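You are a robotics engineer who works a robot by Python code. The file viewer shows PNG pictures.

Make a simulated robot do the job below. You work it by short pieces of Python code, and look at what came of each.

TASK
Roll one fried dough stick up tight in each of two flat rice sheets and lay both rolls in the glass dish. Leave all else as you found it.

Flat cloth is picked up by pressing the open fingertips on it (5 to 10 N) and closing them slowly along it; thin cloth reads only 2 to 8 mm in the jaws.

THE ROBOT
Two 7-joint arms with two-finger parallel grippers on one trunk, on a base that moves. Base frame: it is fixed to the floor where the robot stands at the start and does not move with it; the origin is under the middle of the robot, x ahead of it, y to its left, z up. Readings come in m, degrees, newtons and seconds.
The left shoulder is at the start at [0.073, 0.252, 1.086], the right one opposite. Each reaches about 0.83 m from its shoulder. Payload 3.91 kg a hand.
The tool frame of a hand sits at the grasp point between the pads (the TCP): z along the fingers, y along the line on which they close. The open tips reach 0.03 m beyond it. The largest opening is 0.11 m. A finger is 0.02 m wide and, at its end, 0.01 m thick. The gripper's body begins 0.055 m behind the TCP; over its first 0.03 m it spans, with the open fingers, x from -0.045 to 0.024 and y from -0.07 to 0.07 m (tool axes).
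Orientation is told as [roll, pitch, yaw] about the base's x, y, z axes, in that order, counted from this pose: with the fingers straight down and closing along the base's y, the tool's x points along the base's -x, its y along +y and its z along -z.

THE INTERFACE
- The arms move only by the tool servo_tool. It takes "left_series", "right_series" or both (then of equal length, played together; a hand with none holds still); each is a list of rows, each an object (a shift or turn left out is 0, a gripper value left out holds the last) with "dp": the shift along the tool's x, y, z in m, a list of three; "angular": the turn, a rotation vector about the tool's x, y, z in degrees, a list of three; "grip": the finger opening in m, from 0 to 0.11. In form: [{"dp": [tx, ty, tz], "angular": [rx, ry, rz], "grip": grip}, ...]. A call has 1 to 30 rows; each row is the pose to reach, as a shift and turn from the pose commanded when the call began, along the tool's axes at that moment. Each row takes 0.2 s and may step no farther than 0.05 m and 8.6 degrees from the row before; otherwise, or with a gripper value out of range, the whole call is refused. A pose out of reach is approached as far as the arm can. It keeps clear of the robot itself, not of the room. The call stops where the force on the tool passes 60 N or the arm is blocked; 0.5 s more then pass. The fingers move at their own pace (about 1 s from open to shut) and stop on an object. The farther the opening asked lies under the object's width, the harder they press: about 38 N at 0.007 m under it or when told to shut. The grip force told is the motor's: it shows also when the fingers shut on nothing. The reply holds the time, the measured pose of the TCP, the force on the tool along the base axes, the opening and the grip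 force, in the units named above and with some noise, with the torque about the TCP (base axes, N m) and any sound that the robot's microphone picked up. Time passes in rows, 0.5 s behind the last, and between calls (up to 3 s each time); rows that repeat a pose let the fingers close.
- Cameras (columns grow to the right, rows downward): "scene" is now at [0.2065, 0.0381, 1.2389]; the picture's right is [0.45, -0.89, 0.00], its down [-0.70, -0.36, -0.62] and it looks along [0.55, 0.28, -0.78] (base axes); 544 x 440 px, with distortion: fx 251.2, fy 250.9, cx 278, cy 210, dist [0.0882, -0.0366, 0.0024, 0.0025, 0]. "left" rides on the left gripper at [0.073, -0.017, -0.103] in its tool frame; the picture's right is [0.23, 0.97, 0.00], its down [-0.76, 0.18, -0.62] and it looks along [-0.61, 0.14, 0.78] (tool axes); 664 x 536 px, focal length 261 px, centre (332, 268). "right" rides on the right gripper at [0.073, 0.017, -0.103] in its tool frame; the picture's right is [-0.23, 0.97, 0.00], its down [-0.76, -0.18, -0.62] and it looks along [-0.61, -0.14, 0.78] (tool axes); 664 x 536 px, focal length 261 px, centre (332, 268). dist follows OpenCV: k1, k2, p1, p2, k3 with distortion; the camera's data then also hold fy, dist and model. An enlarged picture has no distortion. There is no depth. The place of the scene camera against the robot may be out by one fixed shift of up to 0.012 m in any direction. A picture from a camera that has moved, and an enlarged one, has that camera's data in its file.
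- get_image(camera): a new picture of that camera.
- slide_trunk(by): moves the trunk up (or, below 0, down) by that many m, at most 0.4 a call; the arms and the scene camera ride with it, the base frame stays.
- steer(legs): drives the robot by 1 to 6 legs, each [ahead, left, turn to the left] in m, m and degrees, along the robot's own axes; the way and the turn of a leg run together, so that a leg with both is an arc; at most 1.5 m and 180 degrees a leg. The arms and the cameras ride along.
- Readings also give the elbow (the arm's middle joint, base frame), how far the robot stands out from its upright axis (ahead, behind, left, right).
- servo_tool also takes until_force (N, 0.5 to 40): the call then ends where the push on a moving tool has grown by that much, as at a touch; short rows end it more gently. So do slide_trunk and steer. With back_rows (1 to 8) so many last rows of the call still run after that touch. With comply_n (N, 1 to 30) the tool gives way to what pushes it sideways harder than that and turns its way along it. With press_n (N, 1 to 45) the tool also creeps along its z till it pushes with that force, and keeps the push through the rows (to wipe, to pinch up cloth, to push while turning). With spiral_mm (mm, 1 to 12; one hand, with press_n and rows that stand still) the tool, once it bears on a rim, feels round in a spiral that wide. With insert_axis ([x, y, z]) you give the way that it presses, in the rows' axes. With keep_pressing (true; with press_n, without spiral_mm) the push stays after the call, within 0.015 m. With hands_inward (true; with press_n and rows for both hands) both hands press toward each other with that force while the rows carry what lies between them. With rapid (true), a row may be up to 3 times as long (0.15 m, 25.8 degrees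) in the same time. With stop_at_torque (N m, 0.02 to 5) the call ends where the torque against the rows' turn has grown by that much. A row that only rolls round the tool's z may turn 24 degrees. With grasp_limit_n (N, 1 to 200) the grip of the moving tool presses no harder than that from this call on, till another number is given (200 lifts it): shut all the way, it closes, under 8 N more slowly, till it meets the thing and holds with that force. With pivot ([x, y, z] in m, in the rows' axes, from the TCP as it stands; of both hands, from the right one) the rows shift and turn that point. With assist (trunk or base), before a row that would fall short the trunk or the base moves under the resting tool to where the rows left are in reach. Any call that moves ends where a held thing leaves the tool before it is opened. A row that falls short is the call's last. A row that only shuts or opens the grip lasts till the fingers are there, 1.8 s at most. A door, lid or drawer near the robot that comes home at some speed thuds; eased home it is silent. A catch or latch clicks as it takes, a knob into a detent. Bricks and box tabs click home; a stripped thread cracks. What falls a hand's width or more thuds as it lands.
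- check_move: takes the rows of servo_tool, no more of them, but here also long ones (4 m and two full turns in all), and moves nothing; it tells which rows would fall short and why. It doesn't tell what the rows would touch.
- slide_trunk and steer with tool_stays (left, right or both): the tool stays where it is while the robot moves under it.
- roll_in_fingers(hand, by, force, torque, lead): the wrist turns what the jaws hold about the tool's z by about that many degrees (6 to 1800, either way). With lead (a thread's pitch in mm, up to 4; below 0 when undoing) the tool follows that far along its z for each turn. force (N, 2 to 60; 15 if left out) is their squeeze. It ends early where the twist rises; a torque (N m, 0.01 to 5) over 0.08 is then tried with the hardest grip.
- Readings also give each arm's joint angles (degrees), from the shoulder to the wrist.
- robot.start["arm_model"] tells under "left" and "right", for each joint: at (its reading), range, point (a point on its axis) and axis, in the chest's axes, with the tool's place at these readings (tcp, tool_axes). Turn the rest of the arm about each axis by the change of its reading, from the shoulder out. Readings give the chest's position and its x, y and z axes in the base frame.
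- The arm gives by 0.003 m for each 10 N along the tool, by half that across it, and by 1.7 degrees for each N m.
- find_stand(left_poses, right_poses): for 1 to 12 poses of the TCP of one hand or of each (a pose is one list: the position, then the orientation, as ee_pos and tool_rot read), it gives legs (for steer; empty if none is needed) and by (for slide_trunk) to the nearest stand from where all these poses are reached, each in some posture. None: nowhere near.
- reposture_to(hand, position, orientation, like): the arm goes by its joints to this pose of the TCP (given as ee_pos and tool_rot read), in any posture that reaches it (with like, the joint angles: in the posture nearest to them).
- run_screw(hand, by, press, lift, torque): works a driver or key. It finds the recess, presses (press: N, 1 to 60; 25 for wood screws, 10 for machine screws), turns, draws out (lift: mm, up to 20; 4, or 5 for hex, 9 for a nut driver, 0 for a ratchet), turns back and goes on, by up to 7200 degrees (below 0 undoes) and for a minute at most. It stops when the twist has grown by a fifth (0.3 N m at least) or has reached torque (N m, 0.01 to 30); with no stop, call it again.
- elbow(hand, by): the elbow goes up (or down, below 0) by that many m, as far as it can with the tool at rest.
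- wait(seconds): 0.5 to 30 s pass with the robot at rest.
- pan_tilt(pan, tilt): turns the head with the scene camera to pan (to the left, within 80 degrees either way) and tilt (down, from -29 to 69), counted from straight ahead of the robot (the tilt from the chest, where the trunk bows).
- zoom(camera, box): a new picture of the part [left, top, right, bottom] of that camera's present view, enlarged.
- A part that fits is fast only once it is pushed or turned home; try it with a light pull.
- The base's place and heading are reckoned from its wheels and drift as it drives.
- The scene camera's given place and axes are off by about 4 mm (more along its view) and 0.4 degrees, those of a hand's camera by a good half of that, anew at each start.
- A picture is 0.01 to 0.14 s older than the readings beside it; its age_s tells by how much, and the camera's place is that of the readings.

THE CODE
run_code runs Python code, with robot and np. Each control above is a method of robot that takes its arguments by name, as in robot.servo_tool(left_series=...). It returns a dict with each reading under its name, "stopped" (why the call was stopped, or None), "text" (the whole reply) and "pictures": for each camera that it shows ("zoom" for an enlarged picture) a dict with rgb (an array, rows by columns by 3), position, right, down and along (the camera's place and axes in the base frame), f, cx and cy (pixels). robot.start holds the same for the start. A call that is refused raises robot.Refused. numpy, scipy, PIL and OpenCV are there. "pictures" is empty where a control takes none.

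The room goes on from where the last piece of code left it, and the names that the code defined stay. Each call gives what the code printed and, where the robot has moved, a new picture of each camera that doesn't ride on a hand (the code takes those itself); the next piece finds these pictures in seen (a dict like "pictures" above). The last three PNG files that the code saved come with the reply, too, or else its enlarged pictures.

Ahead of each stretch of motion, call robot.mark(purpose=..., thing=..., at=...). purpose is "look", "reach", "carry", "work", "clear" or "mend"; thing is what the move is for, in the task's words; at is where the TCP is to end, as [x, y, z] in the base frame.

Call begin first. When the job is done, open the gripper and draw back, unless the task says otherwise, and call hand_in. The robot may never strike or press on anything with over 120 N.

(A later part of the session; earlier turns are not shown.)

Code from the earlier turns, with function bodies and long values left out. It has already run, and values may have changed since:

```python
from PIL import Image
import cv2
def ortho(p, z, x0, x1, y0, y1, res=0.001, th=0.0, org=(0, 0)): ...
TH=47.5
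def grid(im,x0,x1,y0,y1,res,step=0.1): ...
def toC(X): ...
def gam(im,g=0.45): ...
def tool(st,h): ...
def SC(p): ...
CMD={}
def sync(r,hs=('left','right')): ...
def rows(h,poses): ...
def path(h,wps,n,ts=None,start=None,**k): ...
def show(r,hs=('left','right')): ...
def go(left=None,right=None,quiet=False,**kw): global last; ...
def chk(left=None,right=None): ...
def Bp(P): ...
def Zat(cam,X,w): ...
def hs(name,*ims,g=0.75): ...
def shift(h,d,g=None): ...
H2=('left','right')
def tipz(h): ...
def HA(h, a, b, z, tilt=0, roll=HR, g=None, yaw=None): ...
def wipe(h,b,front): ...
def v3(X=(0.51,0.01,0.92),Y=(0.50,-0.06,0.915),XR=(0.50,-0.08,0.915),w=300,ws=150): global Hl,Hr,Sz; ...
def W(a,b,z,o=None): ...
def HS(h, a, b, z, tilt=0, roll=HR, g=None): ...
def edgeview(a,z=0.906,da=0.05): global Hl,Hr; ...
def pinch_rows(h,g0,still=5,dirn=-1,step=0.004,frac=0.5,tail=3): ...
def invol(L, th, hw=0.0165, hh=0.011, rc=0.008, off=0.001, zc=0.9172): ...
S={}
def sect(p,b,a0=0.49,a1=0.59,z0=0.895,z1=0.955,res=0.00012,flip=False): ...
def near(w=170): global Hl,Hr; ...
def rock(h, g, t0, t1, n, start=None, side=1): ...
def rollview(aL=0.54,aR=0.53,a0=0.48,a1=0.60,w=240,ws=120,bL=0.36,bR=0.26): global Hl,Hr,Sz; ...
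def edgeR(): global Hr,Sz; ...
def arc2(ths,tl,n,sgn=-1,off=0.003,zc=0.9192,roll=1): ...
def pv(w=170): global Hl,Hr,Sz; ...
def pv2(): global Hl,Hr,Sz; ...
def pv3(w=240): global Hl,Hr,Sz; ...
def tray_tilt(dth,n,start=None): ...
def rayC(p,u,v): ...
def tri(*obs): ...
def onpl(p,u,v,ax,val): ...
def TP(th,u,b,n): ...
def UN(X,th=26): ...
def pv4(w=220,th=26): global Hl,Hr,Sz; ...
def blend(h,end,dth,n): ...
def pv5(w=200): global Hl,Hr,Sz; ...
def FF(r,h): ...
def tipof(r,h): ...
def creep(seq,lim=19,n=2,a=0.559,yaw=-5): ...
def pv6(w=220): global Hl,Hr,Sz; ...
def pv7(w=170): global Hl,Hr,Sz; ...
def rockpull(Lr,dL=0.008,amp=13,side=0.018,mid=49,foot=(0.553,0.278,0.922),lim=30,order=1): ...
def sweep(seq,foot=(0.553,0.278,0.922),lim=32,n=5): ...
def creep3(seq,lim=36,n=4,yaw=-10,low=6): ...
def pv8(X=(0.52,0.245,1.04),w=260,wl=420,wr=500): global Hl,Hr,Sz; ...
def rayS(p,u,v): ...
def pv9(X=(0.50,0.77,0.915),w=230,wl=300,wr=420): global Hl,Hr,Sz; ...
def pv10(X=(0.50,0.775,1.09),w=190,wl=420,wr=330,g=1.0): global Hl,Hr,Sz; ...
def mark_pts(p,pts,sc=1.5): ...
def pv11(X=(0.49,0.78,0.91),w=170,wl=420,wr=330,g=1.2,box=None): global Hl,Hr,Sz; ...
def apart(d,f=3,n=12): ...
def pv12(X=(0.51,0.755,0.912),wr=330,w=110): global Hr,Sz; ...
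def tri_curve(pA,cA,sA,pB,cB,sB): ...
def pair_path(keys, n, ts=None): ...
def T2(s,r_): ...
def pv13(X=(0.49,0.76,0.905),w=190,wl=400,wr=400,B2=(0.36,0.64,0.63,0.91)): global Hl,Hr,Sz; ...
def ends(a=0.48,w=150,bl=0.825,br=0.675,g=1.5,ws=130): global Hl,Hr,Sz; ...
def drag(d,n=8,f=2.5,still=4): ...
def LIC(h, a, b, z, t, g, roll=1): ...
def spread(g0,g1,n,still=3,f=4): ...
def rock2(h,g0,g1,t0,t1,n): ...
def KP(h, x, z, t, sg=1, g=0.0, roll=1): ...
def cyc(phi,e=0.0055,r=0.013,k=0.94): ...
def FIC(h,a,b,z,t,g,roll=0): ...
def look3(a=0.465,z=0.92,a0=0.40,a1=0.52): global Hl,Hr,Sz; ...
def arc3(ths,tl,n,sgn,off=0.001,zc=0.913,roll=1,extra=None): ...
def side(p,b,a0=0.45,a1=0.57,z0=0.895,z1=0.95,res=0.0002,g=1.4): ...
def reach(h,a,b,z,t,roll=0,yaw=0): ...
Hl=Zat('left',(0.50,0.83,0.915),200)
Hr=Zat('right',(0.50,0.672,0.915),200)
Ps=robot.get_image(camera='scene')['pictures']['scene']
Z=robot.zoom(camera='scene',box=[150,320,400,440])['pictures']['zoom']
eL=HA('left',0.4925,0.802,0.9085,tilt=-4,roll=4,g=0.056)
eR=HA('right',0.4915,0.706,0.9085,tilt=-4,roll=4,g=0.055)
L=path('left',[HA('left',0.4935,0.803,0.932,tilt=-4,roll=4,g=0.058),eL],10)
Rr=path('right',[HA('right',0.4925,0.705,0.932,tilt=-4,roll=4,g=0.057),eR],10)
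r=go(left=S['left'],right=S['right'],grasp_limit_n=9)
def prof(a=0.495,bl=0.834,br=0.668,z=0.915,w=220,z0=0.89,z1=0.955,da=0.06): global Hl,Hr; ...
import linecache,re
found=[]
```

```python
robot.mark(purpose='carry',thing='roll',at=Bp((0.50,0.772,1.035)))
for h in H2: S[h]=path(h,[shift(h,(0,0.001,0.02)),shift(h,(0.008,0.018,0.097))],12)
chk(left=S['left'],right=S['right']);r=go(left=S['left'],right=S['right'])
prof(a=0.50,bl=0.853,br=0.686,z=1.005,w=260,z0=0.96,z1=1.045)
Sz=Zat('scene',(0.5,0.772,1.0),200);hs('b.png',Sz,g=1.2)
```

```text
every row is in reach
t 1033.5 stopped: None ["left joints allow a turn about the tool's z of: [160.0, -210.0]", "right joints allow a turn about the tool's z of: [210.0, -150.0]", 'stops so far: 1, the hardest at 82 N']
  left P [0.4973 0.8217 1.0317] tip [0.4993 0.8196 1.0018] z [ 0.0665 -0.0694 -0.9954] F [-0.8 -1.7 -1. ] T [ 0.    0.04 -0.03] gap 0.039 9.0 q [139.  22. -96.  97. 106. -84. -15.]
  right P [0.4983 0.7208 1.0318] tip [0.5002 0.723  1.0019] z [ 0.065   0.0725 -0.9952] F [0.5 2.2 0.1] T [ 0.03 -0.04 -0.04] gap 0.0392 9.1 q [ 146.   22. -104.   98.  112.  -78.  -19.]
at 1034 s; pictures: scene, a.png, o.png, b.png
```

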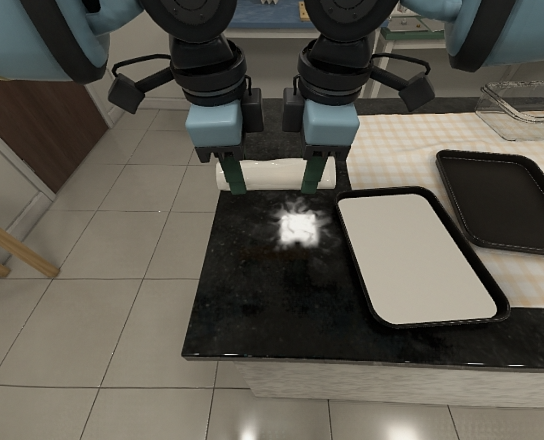

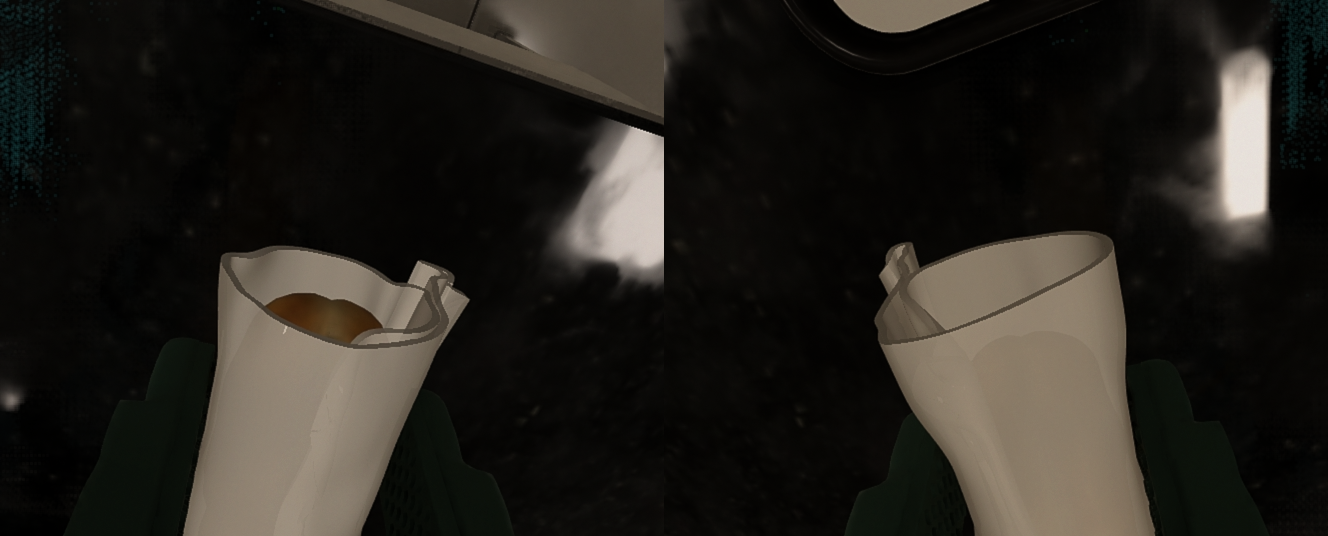

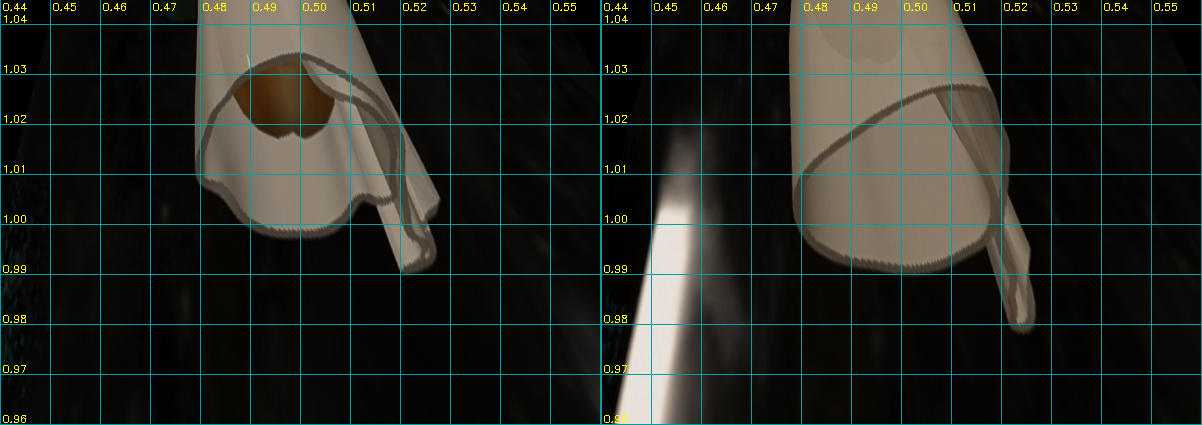

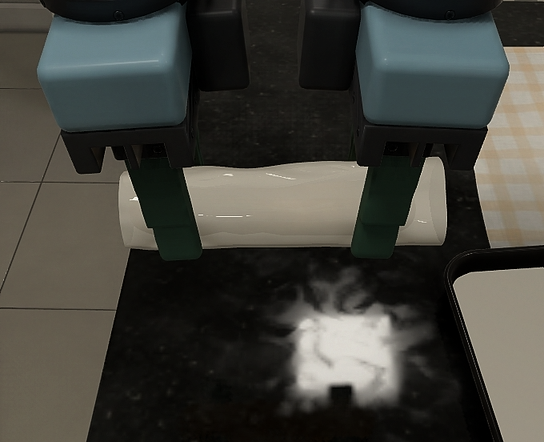

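```python
robot.mark(purpose='carry',thing='roll',at=Bp((0.54,0.17,1.035)))
r=robot.steer(legs=[[0.04,-0.60,0]]);last=r;sync(r);show(r)
print([l for l in r['text'].split('\n') if l.startswith('robot x')],toC([*r['robot x, y, heading'][:2],0]) if 'robot x, y, heading' in r else r.keys())
Ps=SC(robot.get_image(camera='scene')['pictures']['scene'])
Hl=robot.get_image(camera='left')['pictures']['left'];Hr=robot.get_image(camera='right')['pictures']['right']
hs('a.png',Hl,Hr,g=0.9)
print([np.round(onpl(Ps,u,358,2,0.9)[:2],3) for u in (100,272,450)])
```

```text
t 1049.3 stopped: stopped in leg 1: the robot was blocked (the scanner: something stands in the base's way); the commanded pose is now the measured one ['stops so far: 2, the hardest at 82 N', "stopped in leg 1: the robot was blocked (the scanner: something stands in the base's way); the commanded pose is now the measured one"]
  left P [0.5248 0.4189 1.0318] tip [0.5268 0.4169 1.0019] z [ 0.0678 -0.0664 -0.9955] F [-0.1  0.   0.4] T [ 0.01  0.06 -0.05] gap 0.0389 9.9 q [139.  22. -96.  97. 106. -84. -15.]
  right P [0.5244 0.3179 1.0314] tip [0.5264 0.3201 1.0015] z [ 0.0659  0.0717 -0.9952] F [0.5 1.  0.1] T [ 0.03 -0.02 -0.08] gap 0.0392 8.8 q [ 146.   22. -104.   98.  112.  -78.  -19.]
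['robot x, y, heading: [-0.2603, 0.2751, 46.9]'] [0.027  0.3778 0.    ]
[array([0.317, 0.587]), array([0.313, 0.373]), array([0.309, 0.152])]
at 1049 s; pictures: scene, a.png
```

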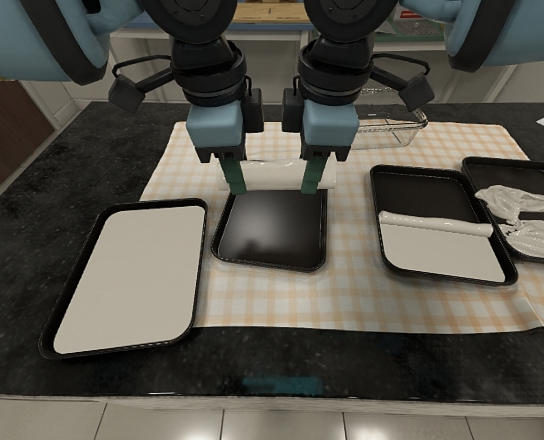

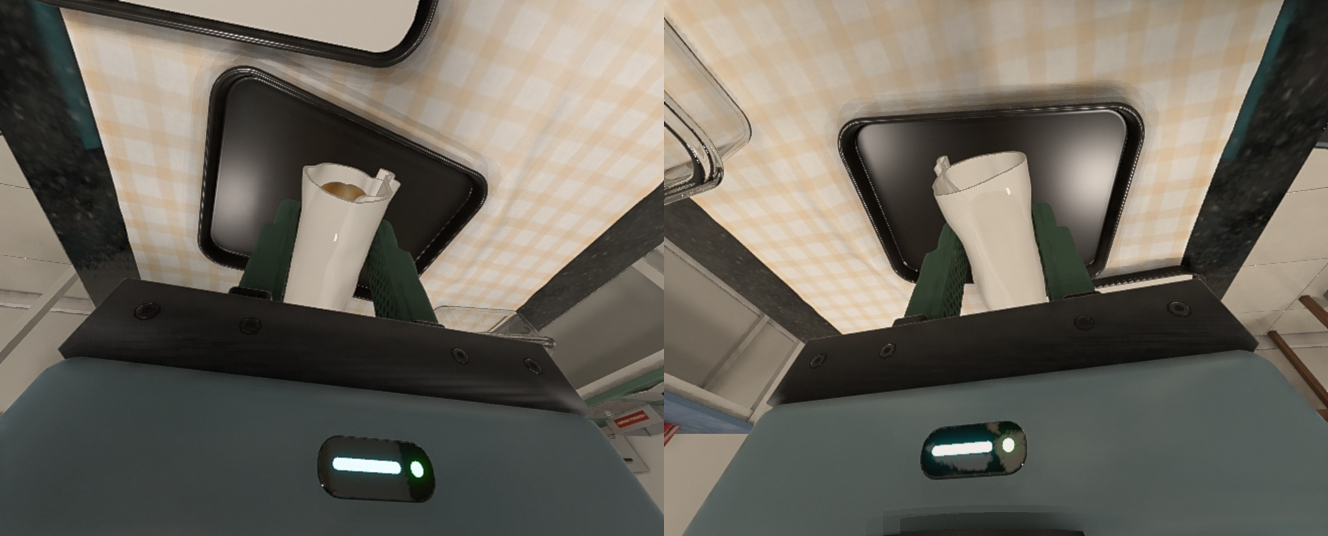

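```python
Ze=SC(Z('scene',[0,330,544,440]));hs('b.png',Ze,g=0.8)
print(Ze['rgb'].shape)
B2=(0.24,0.95,-0.05,0.75);res=0.8/900
Image.fromarray(grid(gam(ortho(Ps,0.903,*B2,res,TH),0.9),*B2,res,0.05)).save('o.png')
Sd=Zat('scene',(0.78,0.15,0.93),130);hs('a.png',cv2.resize(Sd['rgb'],None,fx=1.8,fy=1.8,interpolation=cv2.INTER_CUBIC),g=1.0)
```

```text
(442, 544, 3)
at 1049 s; pictures: b.png, o.png, a.png
```

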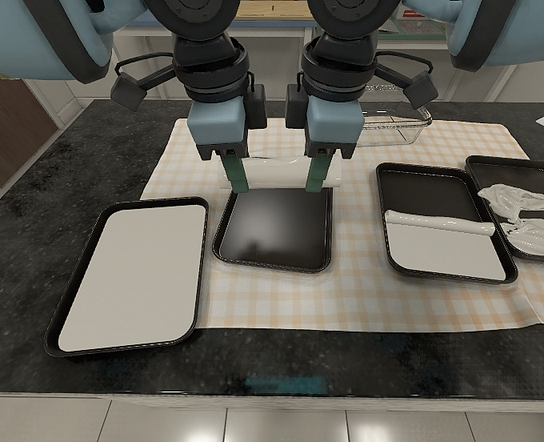

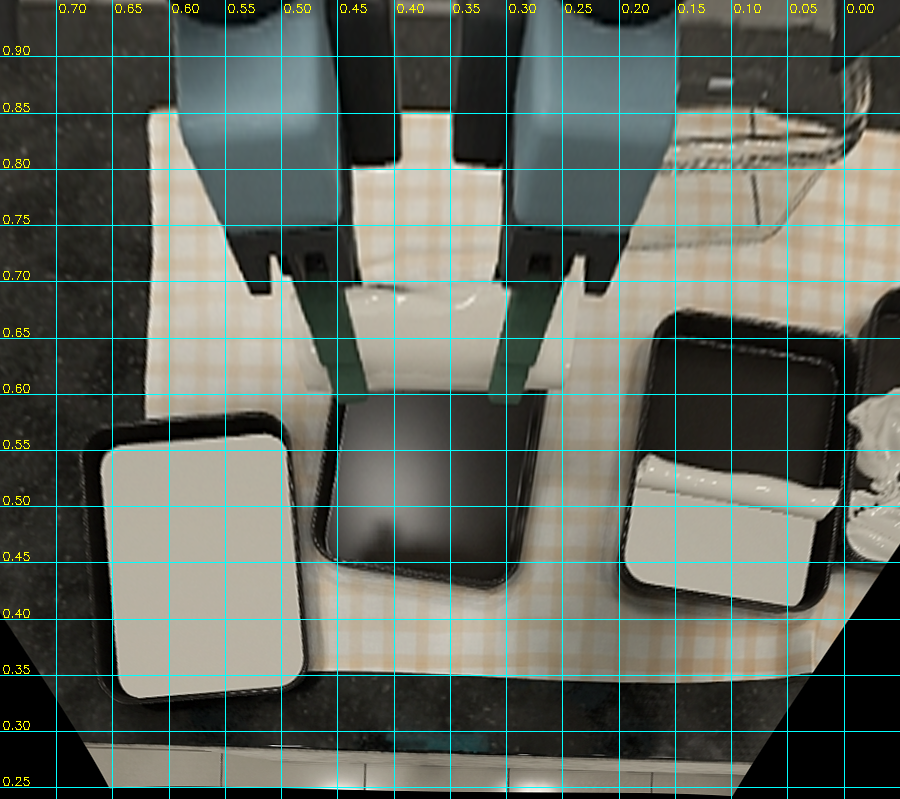

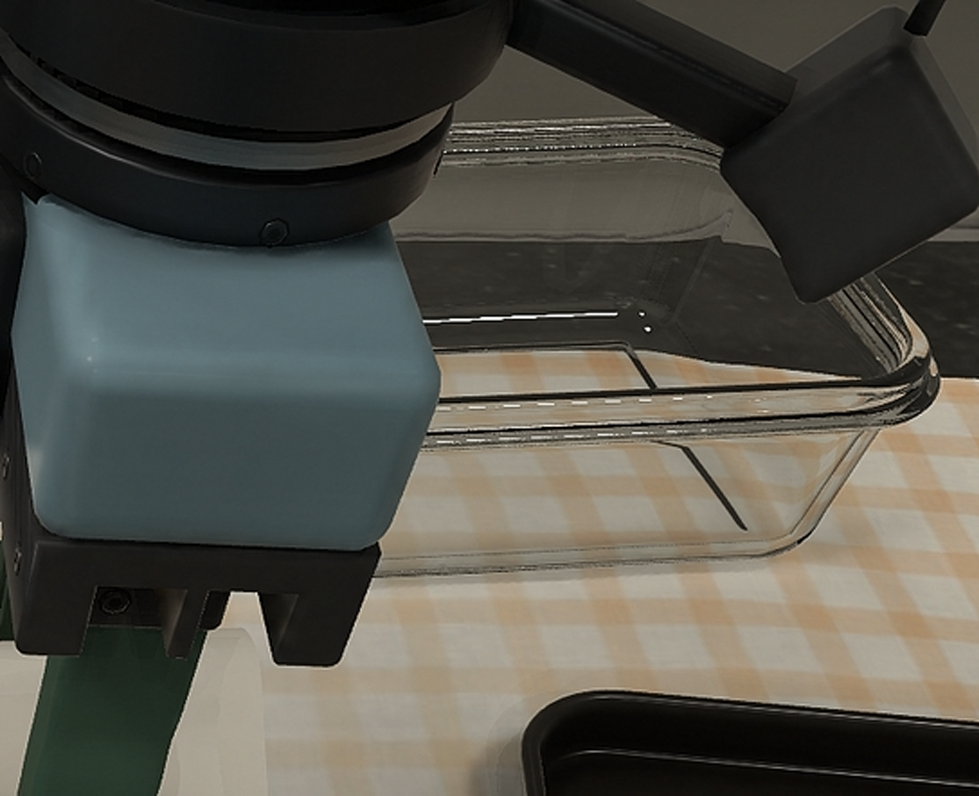

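```python
Hd=Zat('right',(0.77,0.17,0.93),330)
hs('a.png',cv2.resize(Hd['rgb'],None,fx=1.6,fy=1.6,interpolation=cv2.INTER_CUBIC),g=1.0)
print(toC(Hd['position']),toC(Sd['position']))
ims=[]
for z in (0.905,0.968):
    B2=(0.68,0.90,0.02,0.32);res=0.3/600
    ims.append(np.hstack([grid(gam(ortho(p,z,*B2,res,TH),1.0),*B2,res,0.02) for p in (Sd,Hd)]))
Image.fromarray(np.vstack(ims)).save('o.png')
```

```text
[0.5018 0.2366 1.1283] [0.2524 0.367  1.2566]
at 1049 s; pictures: a.png, o.png
```

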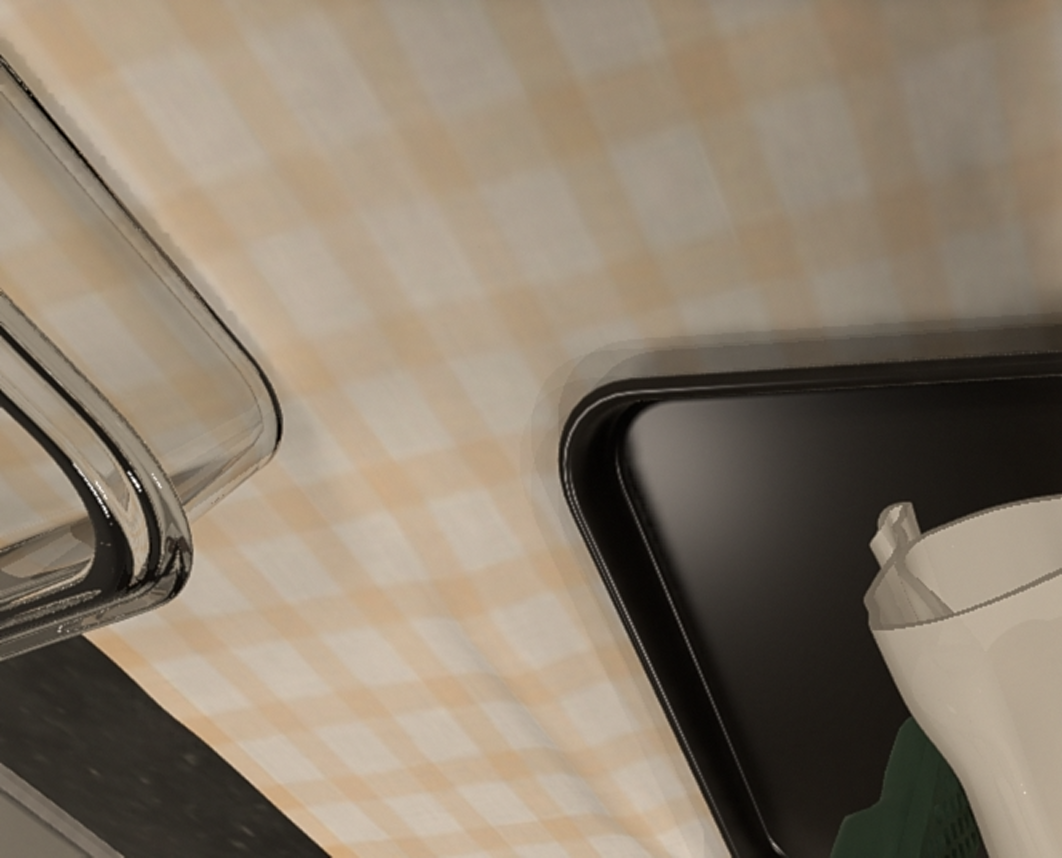

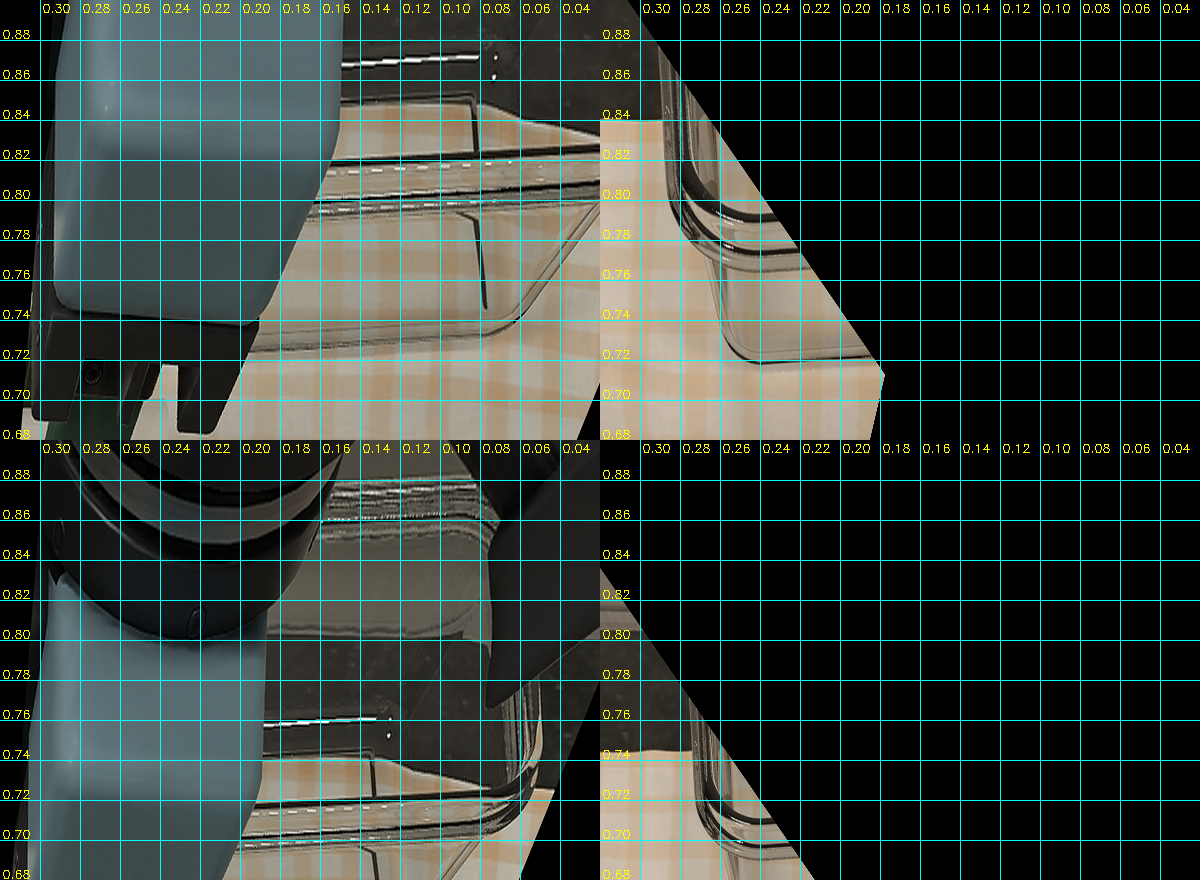

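```python
import inspect
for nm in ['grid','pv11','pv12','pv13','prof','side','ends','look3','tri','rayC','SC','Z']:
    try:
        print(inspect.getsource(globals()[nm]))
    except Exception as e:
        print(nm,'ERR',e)
show(last)
ps=SC(robot.get_image(camera='scene')['pictures']['scene'])
pl=robot.get_image(camera='left')['pictures']['left']
pr=robot.get_image(camera='right')['pictures']['right']
Image.fromarray(gam(cv2.resize(ps['rgb'],None,fx=2,fy=2,interpolation=cv2.INTER_CUBIC),0.8)).save('a.png')
hs('b.png',pl,pr)
```

```text
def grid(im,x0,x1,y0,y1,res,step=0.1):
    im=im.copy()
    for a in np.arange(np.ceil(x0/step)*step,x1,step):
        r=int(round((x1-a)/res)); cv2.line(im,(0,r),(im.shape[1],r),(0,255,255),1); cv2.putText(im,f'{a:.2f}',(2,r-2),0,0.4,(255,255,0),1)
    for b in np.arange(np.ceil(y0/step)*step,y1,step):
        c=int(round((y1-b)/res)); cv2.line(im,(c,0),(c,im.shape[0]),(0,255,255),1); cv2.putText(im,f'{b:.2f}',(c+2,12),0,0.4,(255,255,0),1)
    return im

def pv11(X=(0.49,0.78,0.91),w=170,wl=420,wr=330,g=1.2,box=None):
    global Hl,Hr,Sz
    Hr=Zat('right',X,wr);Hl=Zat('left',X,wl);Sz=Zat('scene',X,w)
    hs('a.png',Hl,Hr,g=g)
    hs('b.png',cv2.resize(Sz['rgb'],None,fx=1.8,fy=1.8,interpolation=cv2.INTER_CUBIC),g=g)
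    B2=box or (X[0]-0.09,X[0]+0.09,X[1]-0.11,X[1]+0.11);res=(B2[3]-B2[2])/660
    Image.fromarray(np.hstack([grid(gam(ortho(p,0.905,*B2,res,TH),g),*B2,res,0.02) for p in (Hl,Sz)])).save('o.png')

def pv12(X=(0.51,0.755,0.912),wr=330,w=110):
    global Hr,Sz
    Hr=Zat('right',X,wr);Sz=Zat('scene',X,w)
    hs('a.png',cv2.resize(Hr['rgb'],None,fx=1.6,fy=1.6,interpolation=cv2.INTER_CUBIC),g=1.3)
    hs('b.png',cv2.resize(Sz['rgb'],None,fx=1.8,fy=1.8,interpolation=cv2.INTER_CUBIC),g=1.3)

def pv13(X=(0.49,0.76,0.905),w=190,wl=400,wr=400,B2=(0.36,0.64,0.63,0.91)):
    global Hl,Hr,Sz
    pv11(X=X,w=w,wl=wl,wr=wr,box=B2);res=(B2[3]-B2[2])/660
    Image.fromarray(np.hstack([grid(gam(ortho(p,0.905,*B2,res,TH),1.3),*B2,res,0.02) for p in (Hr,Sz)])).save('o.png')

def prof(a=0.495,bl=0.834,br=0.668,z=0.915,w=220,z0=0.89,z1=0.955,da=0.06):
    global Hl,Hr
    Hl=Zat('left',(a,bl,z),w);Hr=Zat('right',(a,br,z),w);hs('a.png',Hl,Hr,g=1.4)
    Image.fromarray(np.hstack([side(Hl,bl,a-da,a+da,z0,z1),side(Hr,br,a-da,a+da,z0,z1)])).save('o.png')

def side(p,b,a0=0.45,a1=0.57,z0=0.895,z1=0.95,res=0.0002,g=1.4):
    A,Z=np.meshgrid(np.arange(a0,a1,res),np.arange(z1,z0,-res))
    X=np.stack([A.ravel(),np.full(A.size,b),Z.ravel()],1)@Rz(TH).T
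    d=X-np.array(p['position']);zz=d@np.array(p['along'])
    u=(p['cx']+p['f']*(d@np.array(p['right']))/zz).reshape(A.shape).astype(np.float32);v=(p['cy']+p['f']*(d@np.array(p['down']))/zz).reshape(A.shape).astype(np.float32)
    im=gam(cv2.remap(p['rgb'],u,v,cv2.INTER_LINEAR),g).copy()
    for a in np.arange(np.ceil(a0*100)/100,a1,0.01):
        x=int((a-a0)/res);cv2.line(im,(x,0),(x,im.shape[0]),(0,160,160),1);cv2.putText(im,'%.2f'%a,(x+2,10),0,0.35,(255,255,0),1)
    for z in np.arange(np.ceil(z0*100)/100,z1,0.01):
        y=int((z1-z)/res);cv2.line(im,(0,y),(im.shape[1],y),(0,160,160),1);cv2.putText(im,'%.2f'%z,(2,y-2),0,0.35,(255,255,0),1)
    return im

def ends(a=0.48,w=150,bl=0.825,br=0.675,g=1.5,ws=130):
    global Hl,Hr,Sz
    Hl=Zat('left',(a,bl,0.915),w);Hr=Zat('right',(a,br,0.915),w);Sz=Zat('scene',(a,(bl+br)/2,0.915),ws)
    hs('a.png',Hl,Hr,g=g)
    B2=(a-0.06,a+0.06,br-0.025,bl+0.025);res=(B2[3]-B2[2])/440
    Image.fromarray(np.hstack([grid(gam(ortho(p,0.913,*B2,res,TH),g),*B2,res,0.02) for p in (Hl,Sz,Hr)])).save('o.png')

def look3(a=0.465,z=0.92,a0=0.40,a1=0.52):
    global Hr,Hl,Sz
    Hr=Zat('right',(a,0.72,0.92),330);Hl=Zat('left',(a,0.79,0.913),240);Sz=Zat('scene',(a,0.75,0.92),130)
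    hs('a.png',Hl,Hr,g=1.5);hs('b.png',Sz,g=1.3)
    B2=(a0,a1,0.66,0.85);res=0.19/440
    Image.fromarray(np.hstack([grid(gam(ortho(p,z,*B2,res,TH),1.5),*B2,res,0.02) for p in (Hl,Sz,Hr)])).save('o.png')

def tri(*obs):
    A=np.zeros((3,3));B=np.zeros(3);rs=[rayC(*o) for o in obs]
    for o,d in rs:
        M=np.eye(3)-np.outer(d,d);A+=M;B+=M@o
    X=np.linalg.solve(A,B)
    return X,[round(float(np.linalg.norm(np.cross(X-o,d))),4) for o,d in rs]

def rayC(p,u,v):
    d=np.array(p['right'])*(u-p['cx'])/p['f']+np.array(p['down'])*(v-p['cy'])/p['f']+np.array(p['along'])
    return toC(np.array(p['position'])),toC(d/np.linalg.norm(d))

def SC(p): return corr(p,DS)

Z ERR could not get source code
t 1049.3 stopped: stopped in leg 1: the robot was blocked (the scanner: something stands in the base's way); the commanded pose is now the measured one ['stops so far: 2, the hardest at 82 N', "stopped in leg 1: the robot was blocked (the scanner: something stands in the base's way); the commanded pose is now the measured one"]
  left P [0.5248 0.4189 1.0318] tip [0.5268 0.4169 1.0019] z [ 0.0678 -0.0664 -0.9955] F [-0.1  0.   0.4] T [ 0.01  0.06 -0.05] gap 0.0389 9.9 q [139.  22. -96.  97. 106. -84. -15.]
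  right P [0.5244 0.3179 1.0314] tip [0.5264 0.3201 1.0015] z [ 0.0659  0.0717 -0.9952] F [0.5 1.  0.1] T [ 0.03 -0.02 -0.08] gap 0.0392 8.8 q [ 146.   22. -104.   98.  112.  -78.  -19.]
at 1049 s; pictures: a.png, b.png
```

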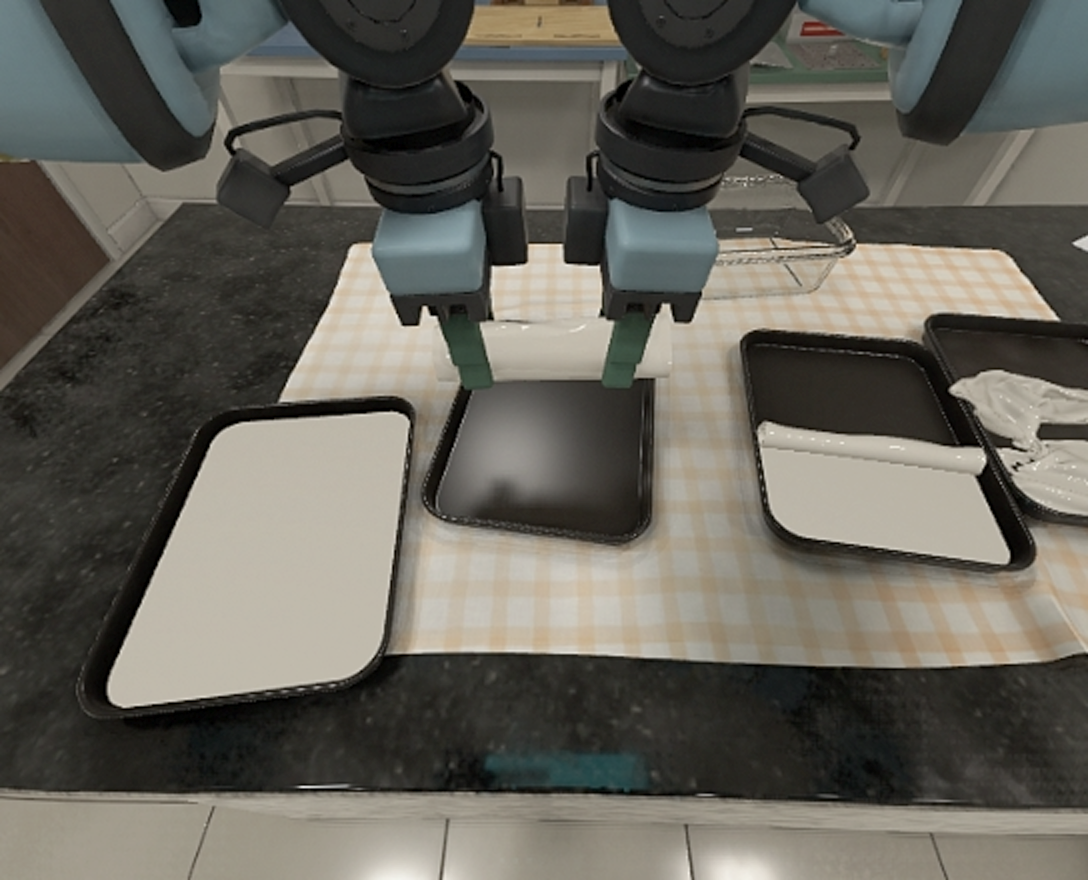

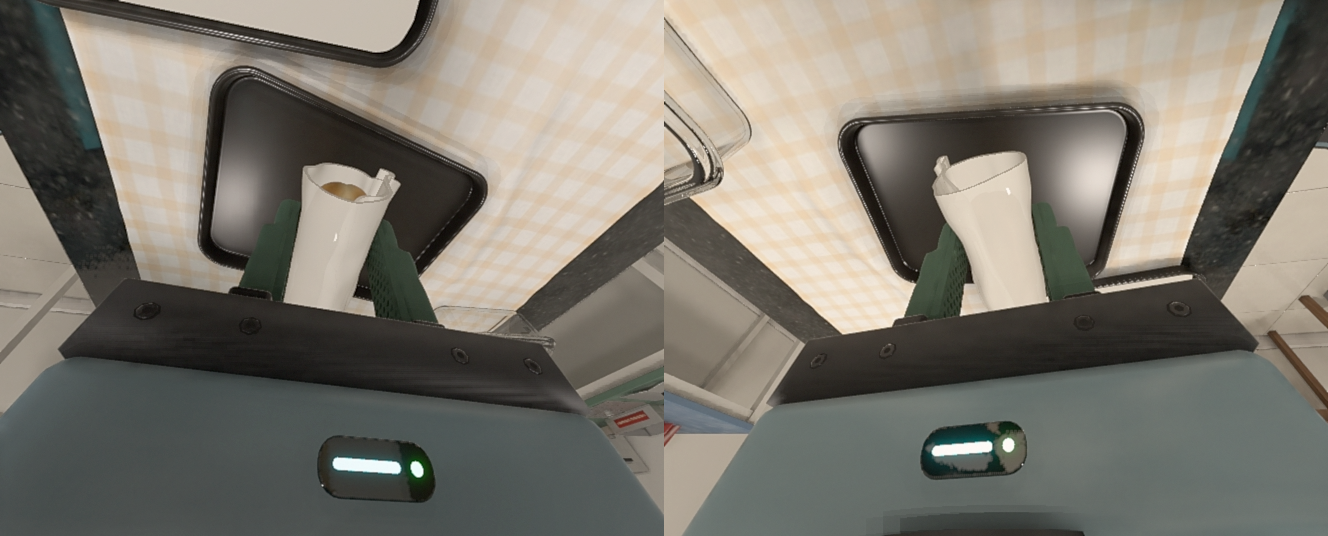

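```python
robot.mark(purpose='carry',thing='first roll to the glass dish',at=Bp([0.51,0.16,1.03]))
r=robot.steer(legs=[[-0.012,-0.213,-0.3]]);last=r;sync(r);show(r)
print([l for l in r['text'].split('\n') if l.startswith(('robot x','stands','trunk','chest'))])
ps=SC(robot.get_image(camera='scene')['pictures']['scene'])
pl=robot.get_image(camera='left')['pictures']['left']
pr=robot.get_image(camera='right')['pictures']['right']
Image.fromarray(gam(cv2.resize(ps['rgb'],None,fx=2,fy=2,interpolation=cv2.INTER_CUBIC),0.8)).save('a.png')
hs('b.png',pl,pr)
```

```text
t 1056.6 stopped: None ['stops so far: 2, the hardest at 82 N']
  left P [0.5104 0.209  1.0315] tip [0.5124 0.207  1.0016] z [ 0.0676 -0.0666 -0.9955] F [-0.2 -0.4 -0.2] T [ 0.03 -0.02 -0.02] gap 0.0392 9.5 q [139.  22. -96.  97. 106. -84. -15.]
  right P [0.5108 0.1082 1.0319] tip [0.5128 0.1104 1.002 ] z [ 0.066   0.0716 -0.9952] F [ 0.1  0.4 -0.7] T [ 0.01 -0.   -0.02] gap 0.0392 8.9 q [ 146.   22. -104.   98.  112.  -78.  -19.]
['trunk travel left (down, up): [-0.373, 0.142]', 'robot x, y, heading: [-0.1124, 0.1236, 46.7]', 'stands out: [0.548, 0.3, 0.409, 0.418]', 'chest position: [-0.0783, 0.1615, 1.118]', 'chest axes: [[0.5975, 0.6372, -0.4869], [-0.7293, 0.6842, 0.0003], [0.3333, 0.3549, 0.8735]]']
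at 1057 s; pictures: scene, a.png, b.png
```

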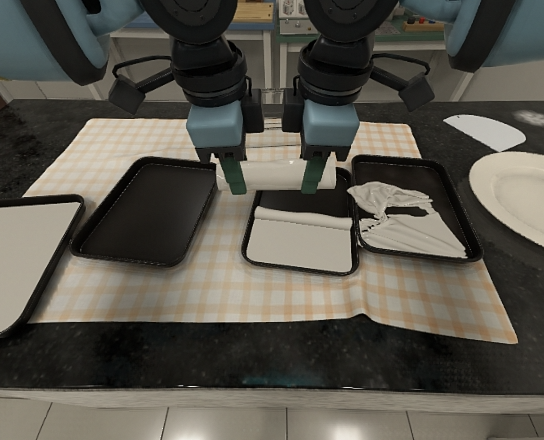

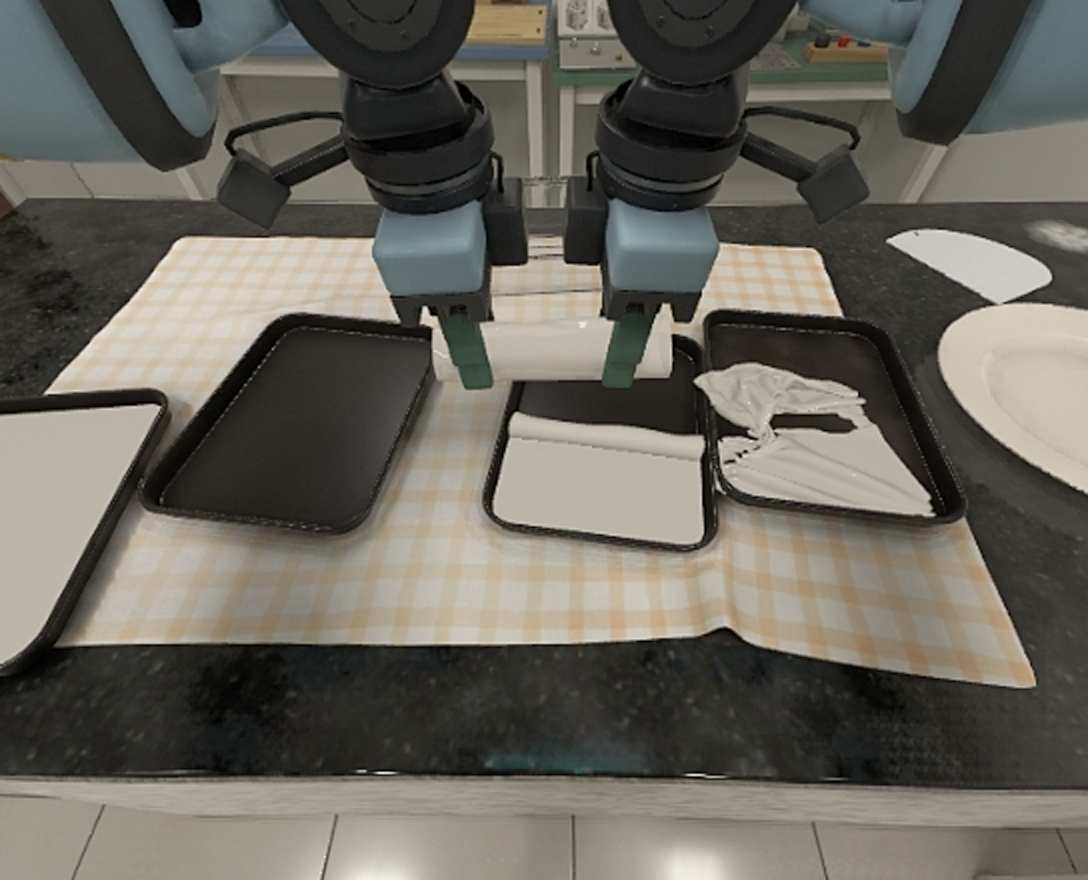

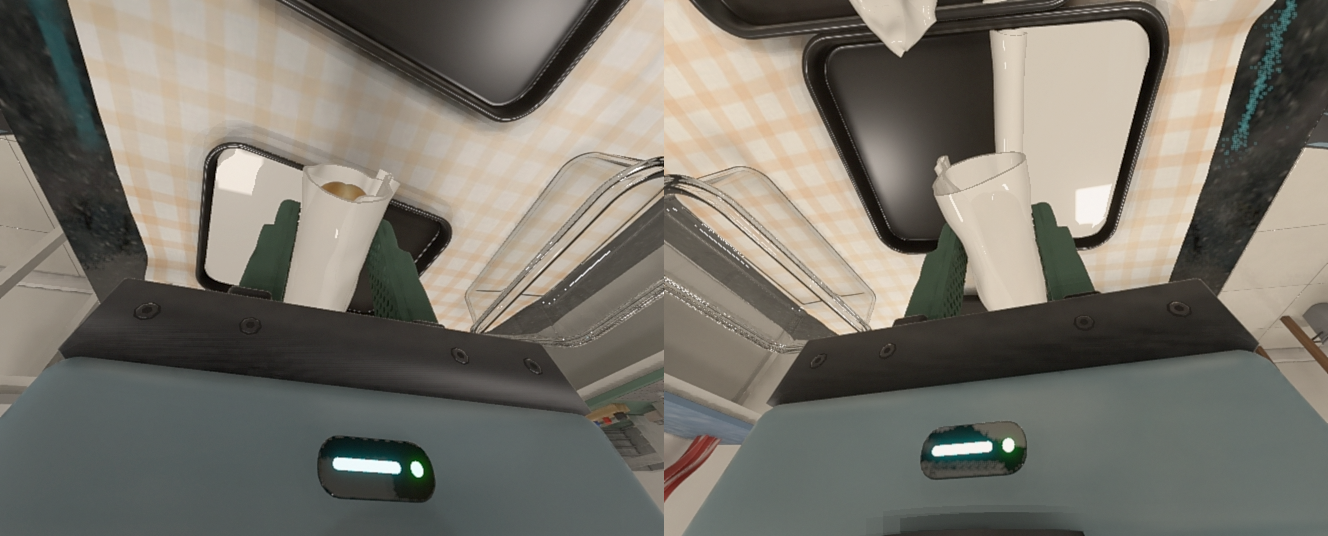

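```python
print(toC([-0.1124,0.1236,0]))
B2=(0.66,0.92,0.02,0.32);res=0.3/600
Image.fromarray(np.hstack([grid(gam(ortho(p,0.968,*B2,res,TH),1.0),*B2,res,0.02) for p in (pl,pr)])).save('a.png')
Image.fromarray(np.hstack([grid(gam(ortho(p,0.905,*B2,res,TH),1.0),*B2,res,0.02) for p in (pl,pr)])).save('b.png')
for a,t in [(0.74,-10),(0.76,-10),(0.76,-15),(0.77,-15),(0.77,-20),(0.78,-20),(0.79,-20),(0.80,-20),(0.82,-20)]:
    pL=HA('left',a,0.214,0.918,tilt=t,roll=4);pR=HA('right',a,0.116,0.918,tilt=t,roll=4)
    print(a,t,robot.check_move(left_series=rows('left',[pL]),right_series=rows('right',[pR]))['text'][:600])
```

```text
[0.0152 0.1664 0.    ]
0.74 -10 right hand would fall short: row 1 (row 1: the arm is stretched; short by 0.005 m and 0.0 degrees; the last pose is in reach with the trunk moved by -0.05 m; with assist the robot looks for a place from which the rows are in reach)
0.76 -10 left hand would fall short: row 1 (row 1: the arm is stretched; short by 0.027 m and 1.0 degrees; no clear posture reaches the last pose from here; it does with the base 0.1 m ahead and 0.0 to the left; it does with the tool turned by [22.0, -20.0, 2.0] degrees about the base axes; with assist the robot looks for a place from which the rows are in reach)
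right hand would fall short: row 1 (row 1: the arm is stretched; short by 0.029 m and 1.0 degrees; no clear posture reaches the last pose from here; it does with the base 0.1 m ahead and 0.0 to the left; it does with the tool turned by [23.0, 
0.76 -15 left hand would fall short: row 1 (row 1: the arm is stretched; short by 0.005 m and 0.0 degrees; the last pose is in reach with the trunk moved by -0.05 m; with assist the robot looks for a place from which the rows are in reach)
right hand would fall short: row 1 (row 1: the arm is stretched; short by 0.007 m and 0.0 degrees; the last pose is in reach with the trunk moved by -0.05 m; with assist the robot looks for a place from which the rows are in reach)
0.77 -15 left hand would fall short: row 1 (row 1: the arm is stretched; short by 0.017 m and 1.0 degrees; no clear posture reaches the last pose from here; it does with the base 0.1 m ahead and 0.0 to the left; it does with the tool turned by [22.0, -20.0, 2.0] degrees about the base axes; with assist the robot looks for a place from which the rows are in reach)
right hand would fall short: row 1 (row 1: the arm is stretched; short by 0.02 m and 1.0 degrees; no clear posture reaches the last pose from here; it does with the base 0.1 m ahead and 0.0 to the left; it does with the tool turned by [23.0, -
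0.77 -20 every row is in reach
0.78 -20 left hand would fall short: row 1 (row 1: the arm is stretched; short by 0.007 m and 0.0 degrees; the last pose is in reach with the trunk moved by -0.05 m; with assist the robot looks for a place from which the rows are in reach)
right hand would fall short: row 1 (row 1: the arm is stretched; short by 0.009 m and 1.0 degrees; no clear posture reaches the last pose from here; it does with the base 0.1 m ahead and 0.0 to the left; it does with the tool turned by [23.0, -19.0, -2.0] degrees about the base axes; with assist the robot looks for a place from which the rows are in reach)
0.79 -20 left hand would fall short: row 1 (row 1: the arm is stretched; short by 0.02 m and 1.0 degrees; no clear posture reaches the last pose from here; it does with the base 0.1 m ahead and 0.0 to the left; it does with the tool turned by [22.0, -21.0, 2.0] degrees about the base axes; with assist the robot looks for a place from which the rows are in reach)
right hand would fall short: row 1 (row 1: the arm is stretched; short by 0.022 m and 1.0 degrees; no clear posture reaches the last pose from here; it does with the base 0.1 m ahead and 0.0 to the left; it does with the tool turned by [23.0, -
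0.8 -20 left hand would fall short: row 1 (row 1: the arm is stretched; short by 0.033 m and 2.0 degrees; no clear posture reaches the last pose from here; it does with the base 0.1 m ahead and 0.0 to the left; it does with the tool turned by [22.0, -21.0, 2.0] degrees about the base axes; with assist the robot looks for a place from which the rows are in reach)
right hand would fall short: row 1 (row 1: the arm is stretched; short by 0.035 m and 2.0 degrees; no clear posture reaches the last pose from here; it does with the base 0.1 m ahead and 0.0 to the left; it does with the tool turned by [23.0, 
0.82 -20 left hand would fall short: row 1 (row 1: the arm is stretched; short by 0.058 m and 3.0 degrees; no clear posture reaches the last pose from here; it does with the base 0.1 m ahead and 0.0 to the left; with assist the robot looks for a place from which the rows are in reach)
right hand would fall short: row 1 (row 1: the arm is stretched; short by 0.06 m and 3.0 degrees; no clear posture reaches the last pose from here; it does with the base 0.1 m ahead and 0.0 to the left; with assist the robot looks for a place from which the rows are in reach)
at 1057 s; pictures: scene, a.png, b.png
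```

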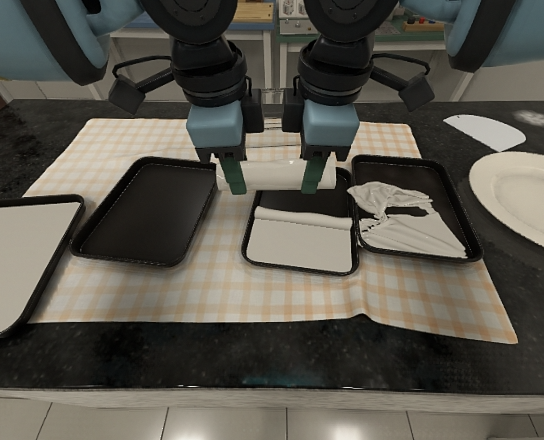

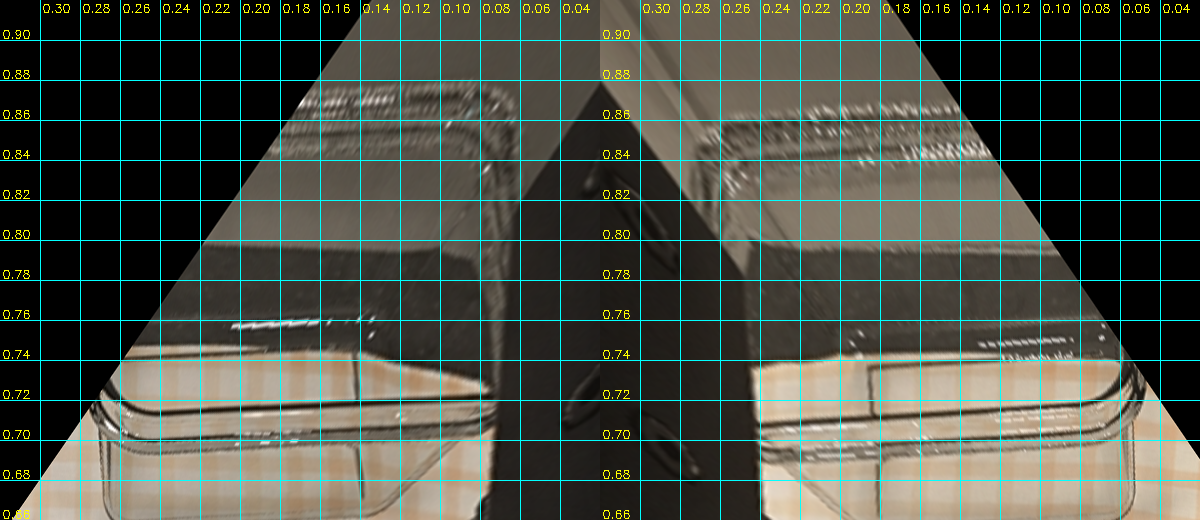

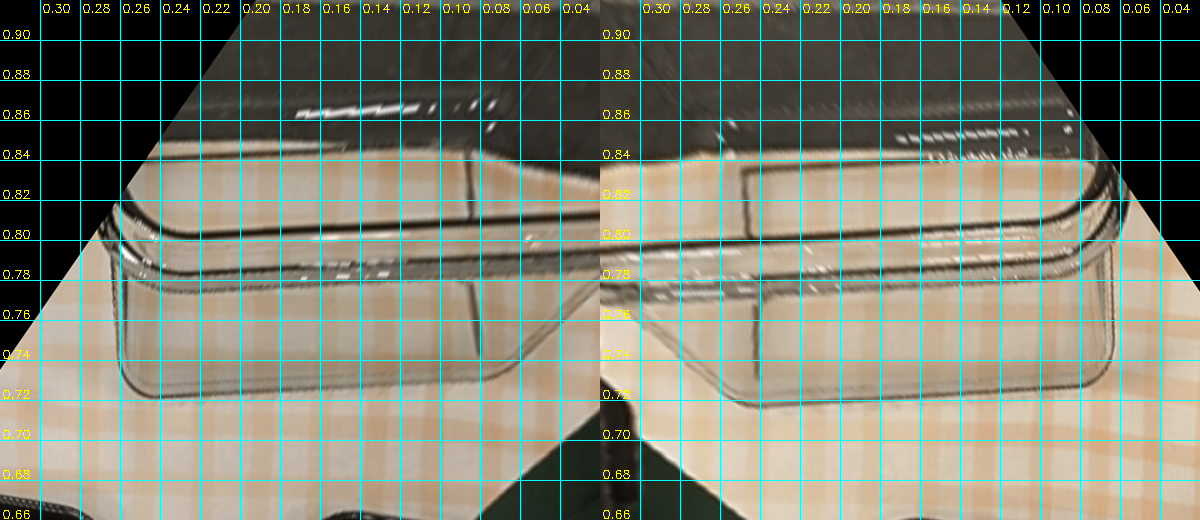

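```python
def toolplane(p,h,x,y0=-0.09,y1=0.09,z0=-0.09,z1=0.06,res=0.00025,g=0.7):
    P,R=tool(last,h)
    Y,Zz=np.meshgrid(np.arange(y0,y1,res),np.arange(z0,z1,res))
    X=P+np.stack([np.full(Y.size,x),Y.ravel(),Zz.ravel()],1)@R.T
    d=X-np.array(p['position']);zz=np.maximum(d@np.array(p['along']),1e-3)
    u=(p['cx']+p['f']*(d@np.array(p['right']))/zz).reshape(Y.shape).astype(np.float32);v=(p['cy']+p['f']*(d@np.array(p['down']))/zz).reshape(Y.shape).astype(np.float32)
    im=gam(cv2.remap(p['rgb'],u,v,cv2.INTER_CUBIC),g).copy()
    for y in np.arange(np.ceil(y0*100)/100,y1,0.01):
        c=int((y-y0)/res);cv2.line(im,(c,0),(c,im.shape[0]),(0,160,160),1);cv2.putText(im,'%d'%round(y*1000),(c+2,10),0,0.35,(255,255,0),1)
    for z in np.arange(np.ceil(z0*100)/100,z1,0.01):
        c=int((z-z0)/res);cv2.line(im,(0,c),(im.shape[1],c),(0,160,160),1);cv2.putText(im,'%d'%round(z*1000),(2,c-2),0,0.35,(255,255,0),1)
    return im
Image.fromarray(np.hstack([toolplane(pl,'left',0.010),toolplane(pl,'left',0.024)])).save('a.png')
Image.fromarray(np.hstack([toolplane(pl,'left',0.033,g=1.3),toolplane(pr,'right',0.037,g=1.3)])).save('b.png')
```

```text
at 1057 s; pictures: a.png, b.png
```

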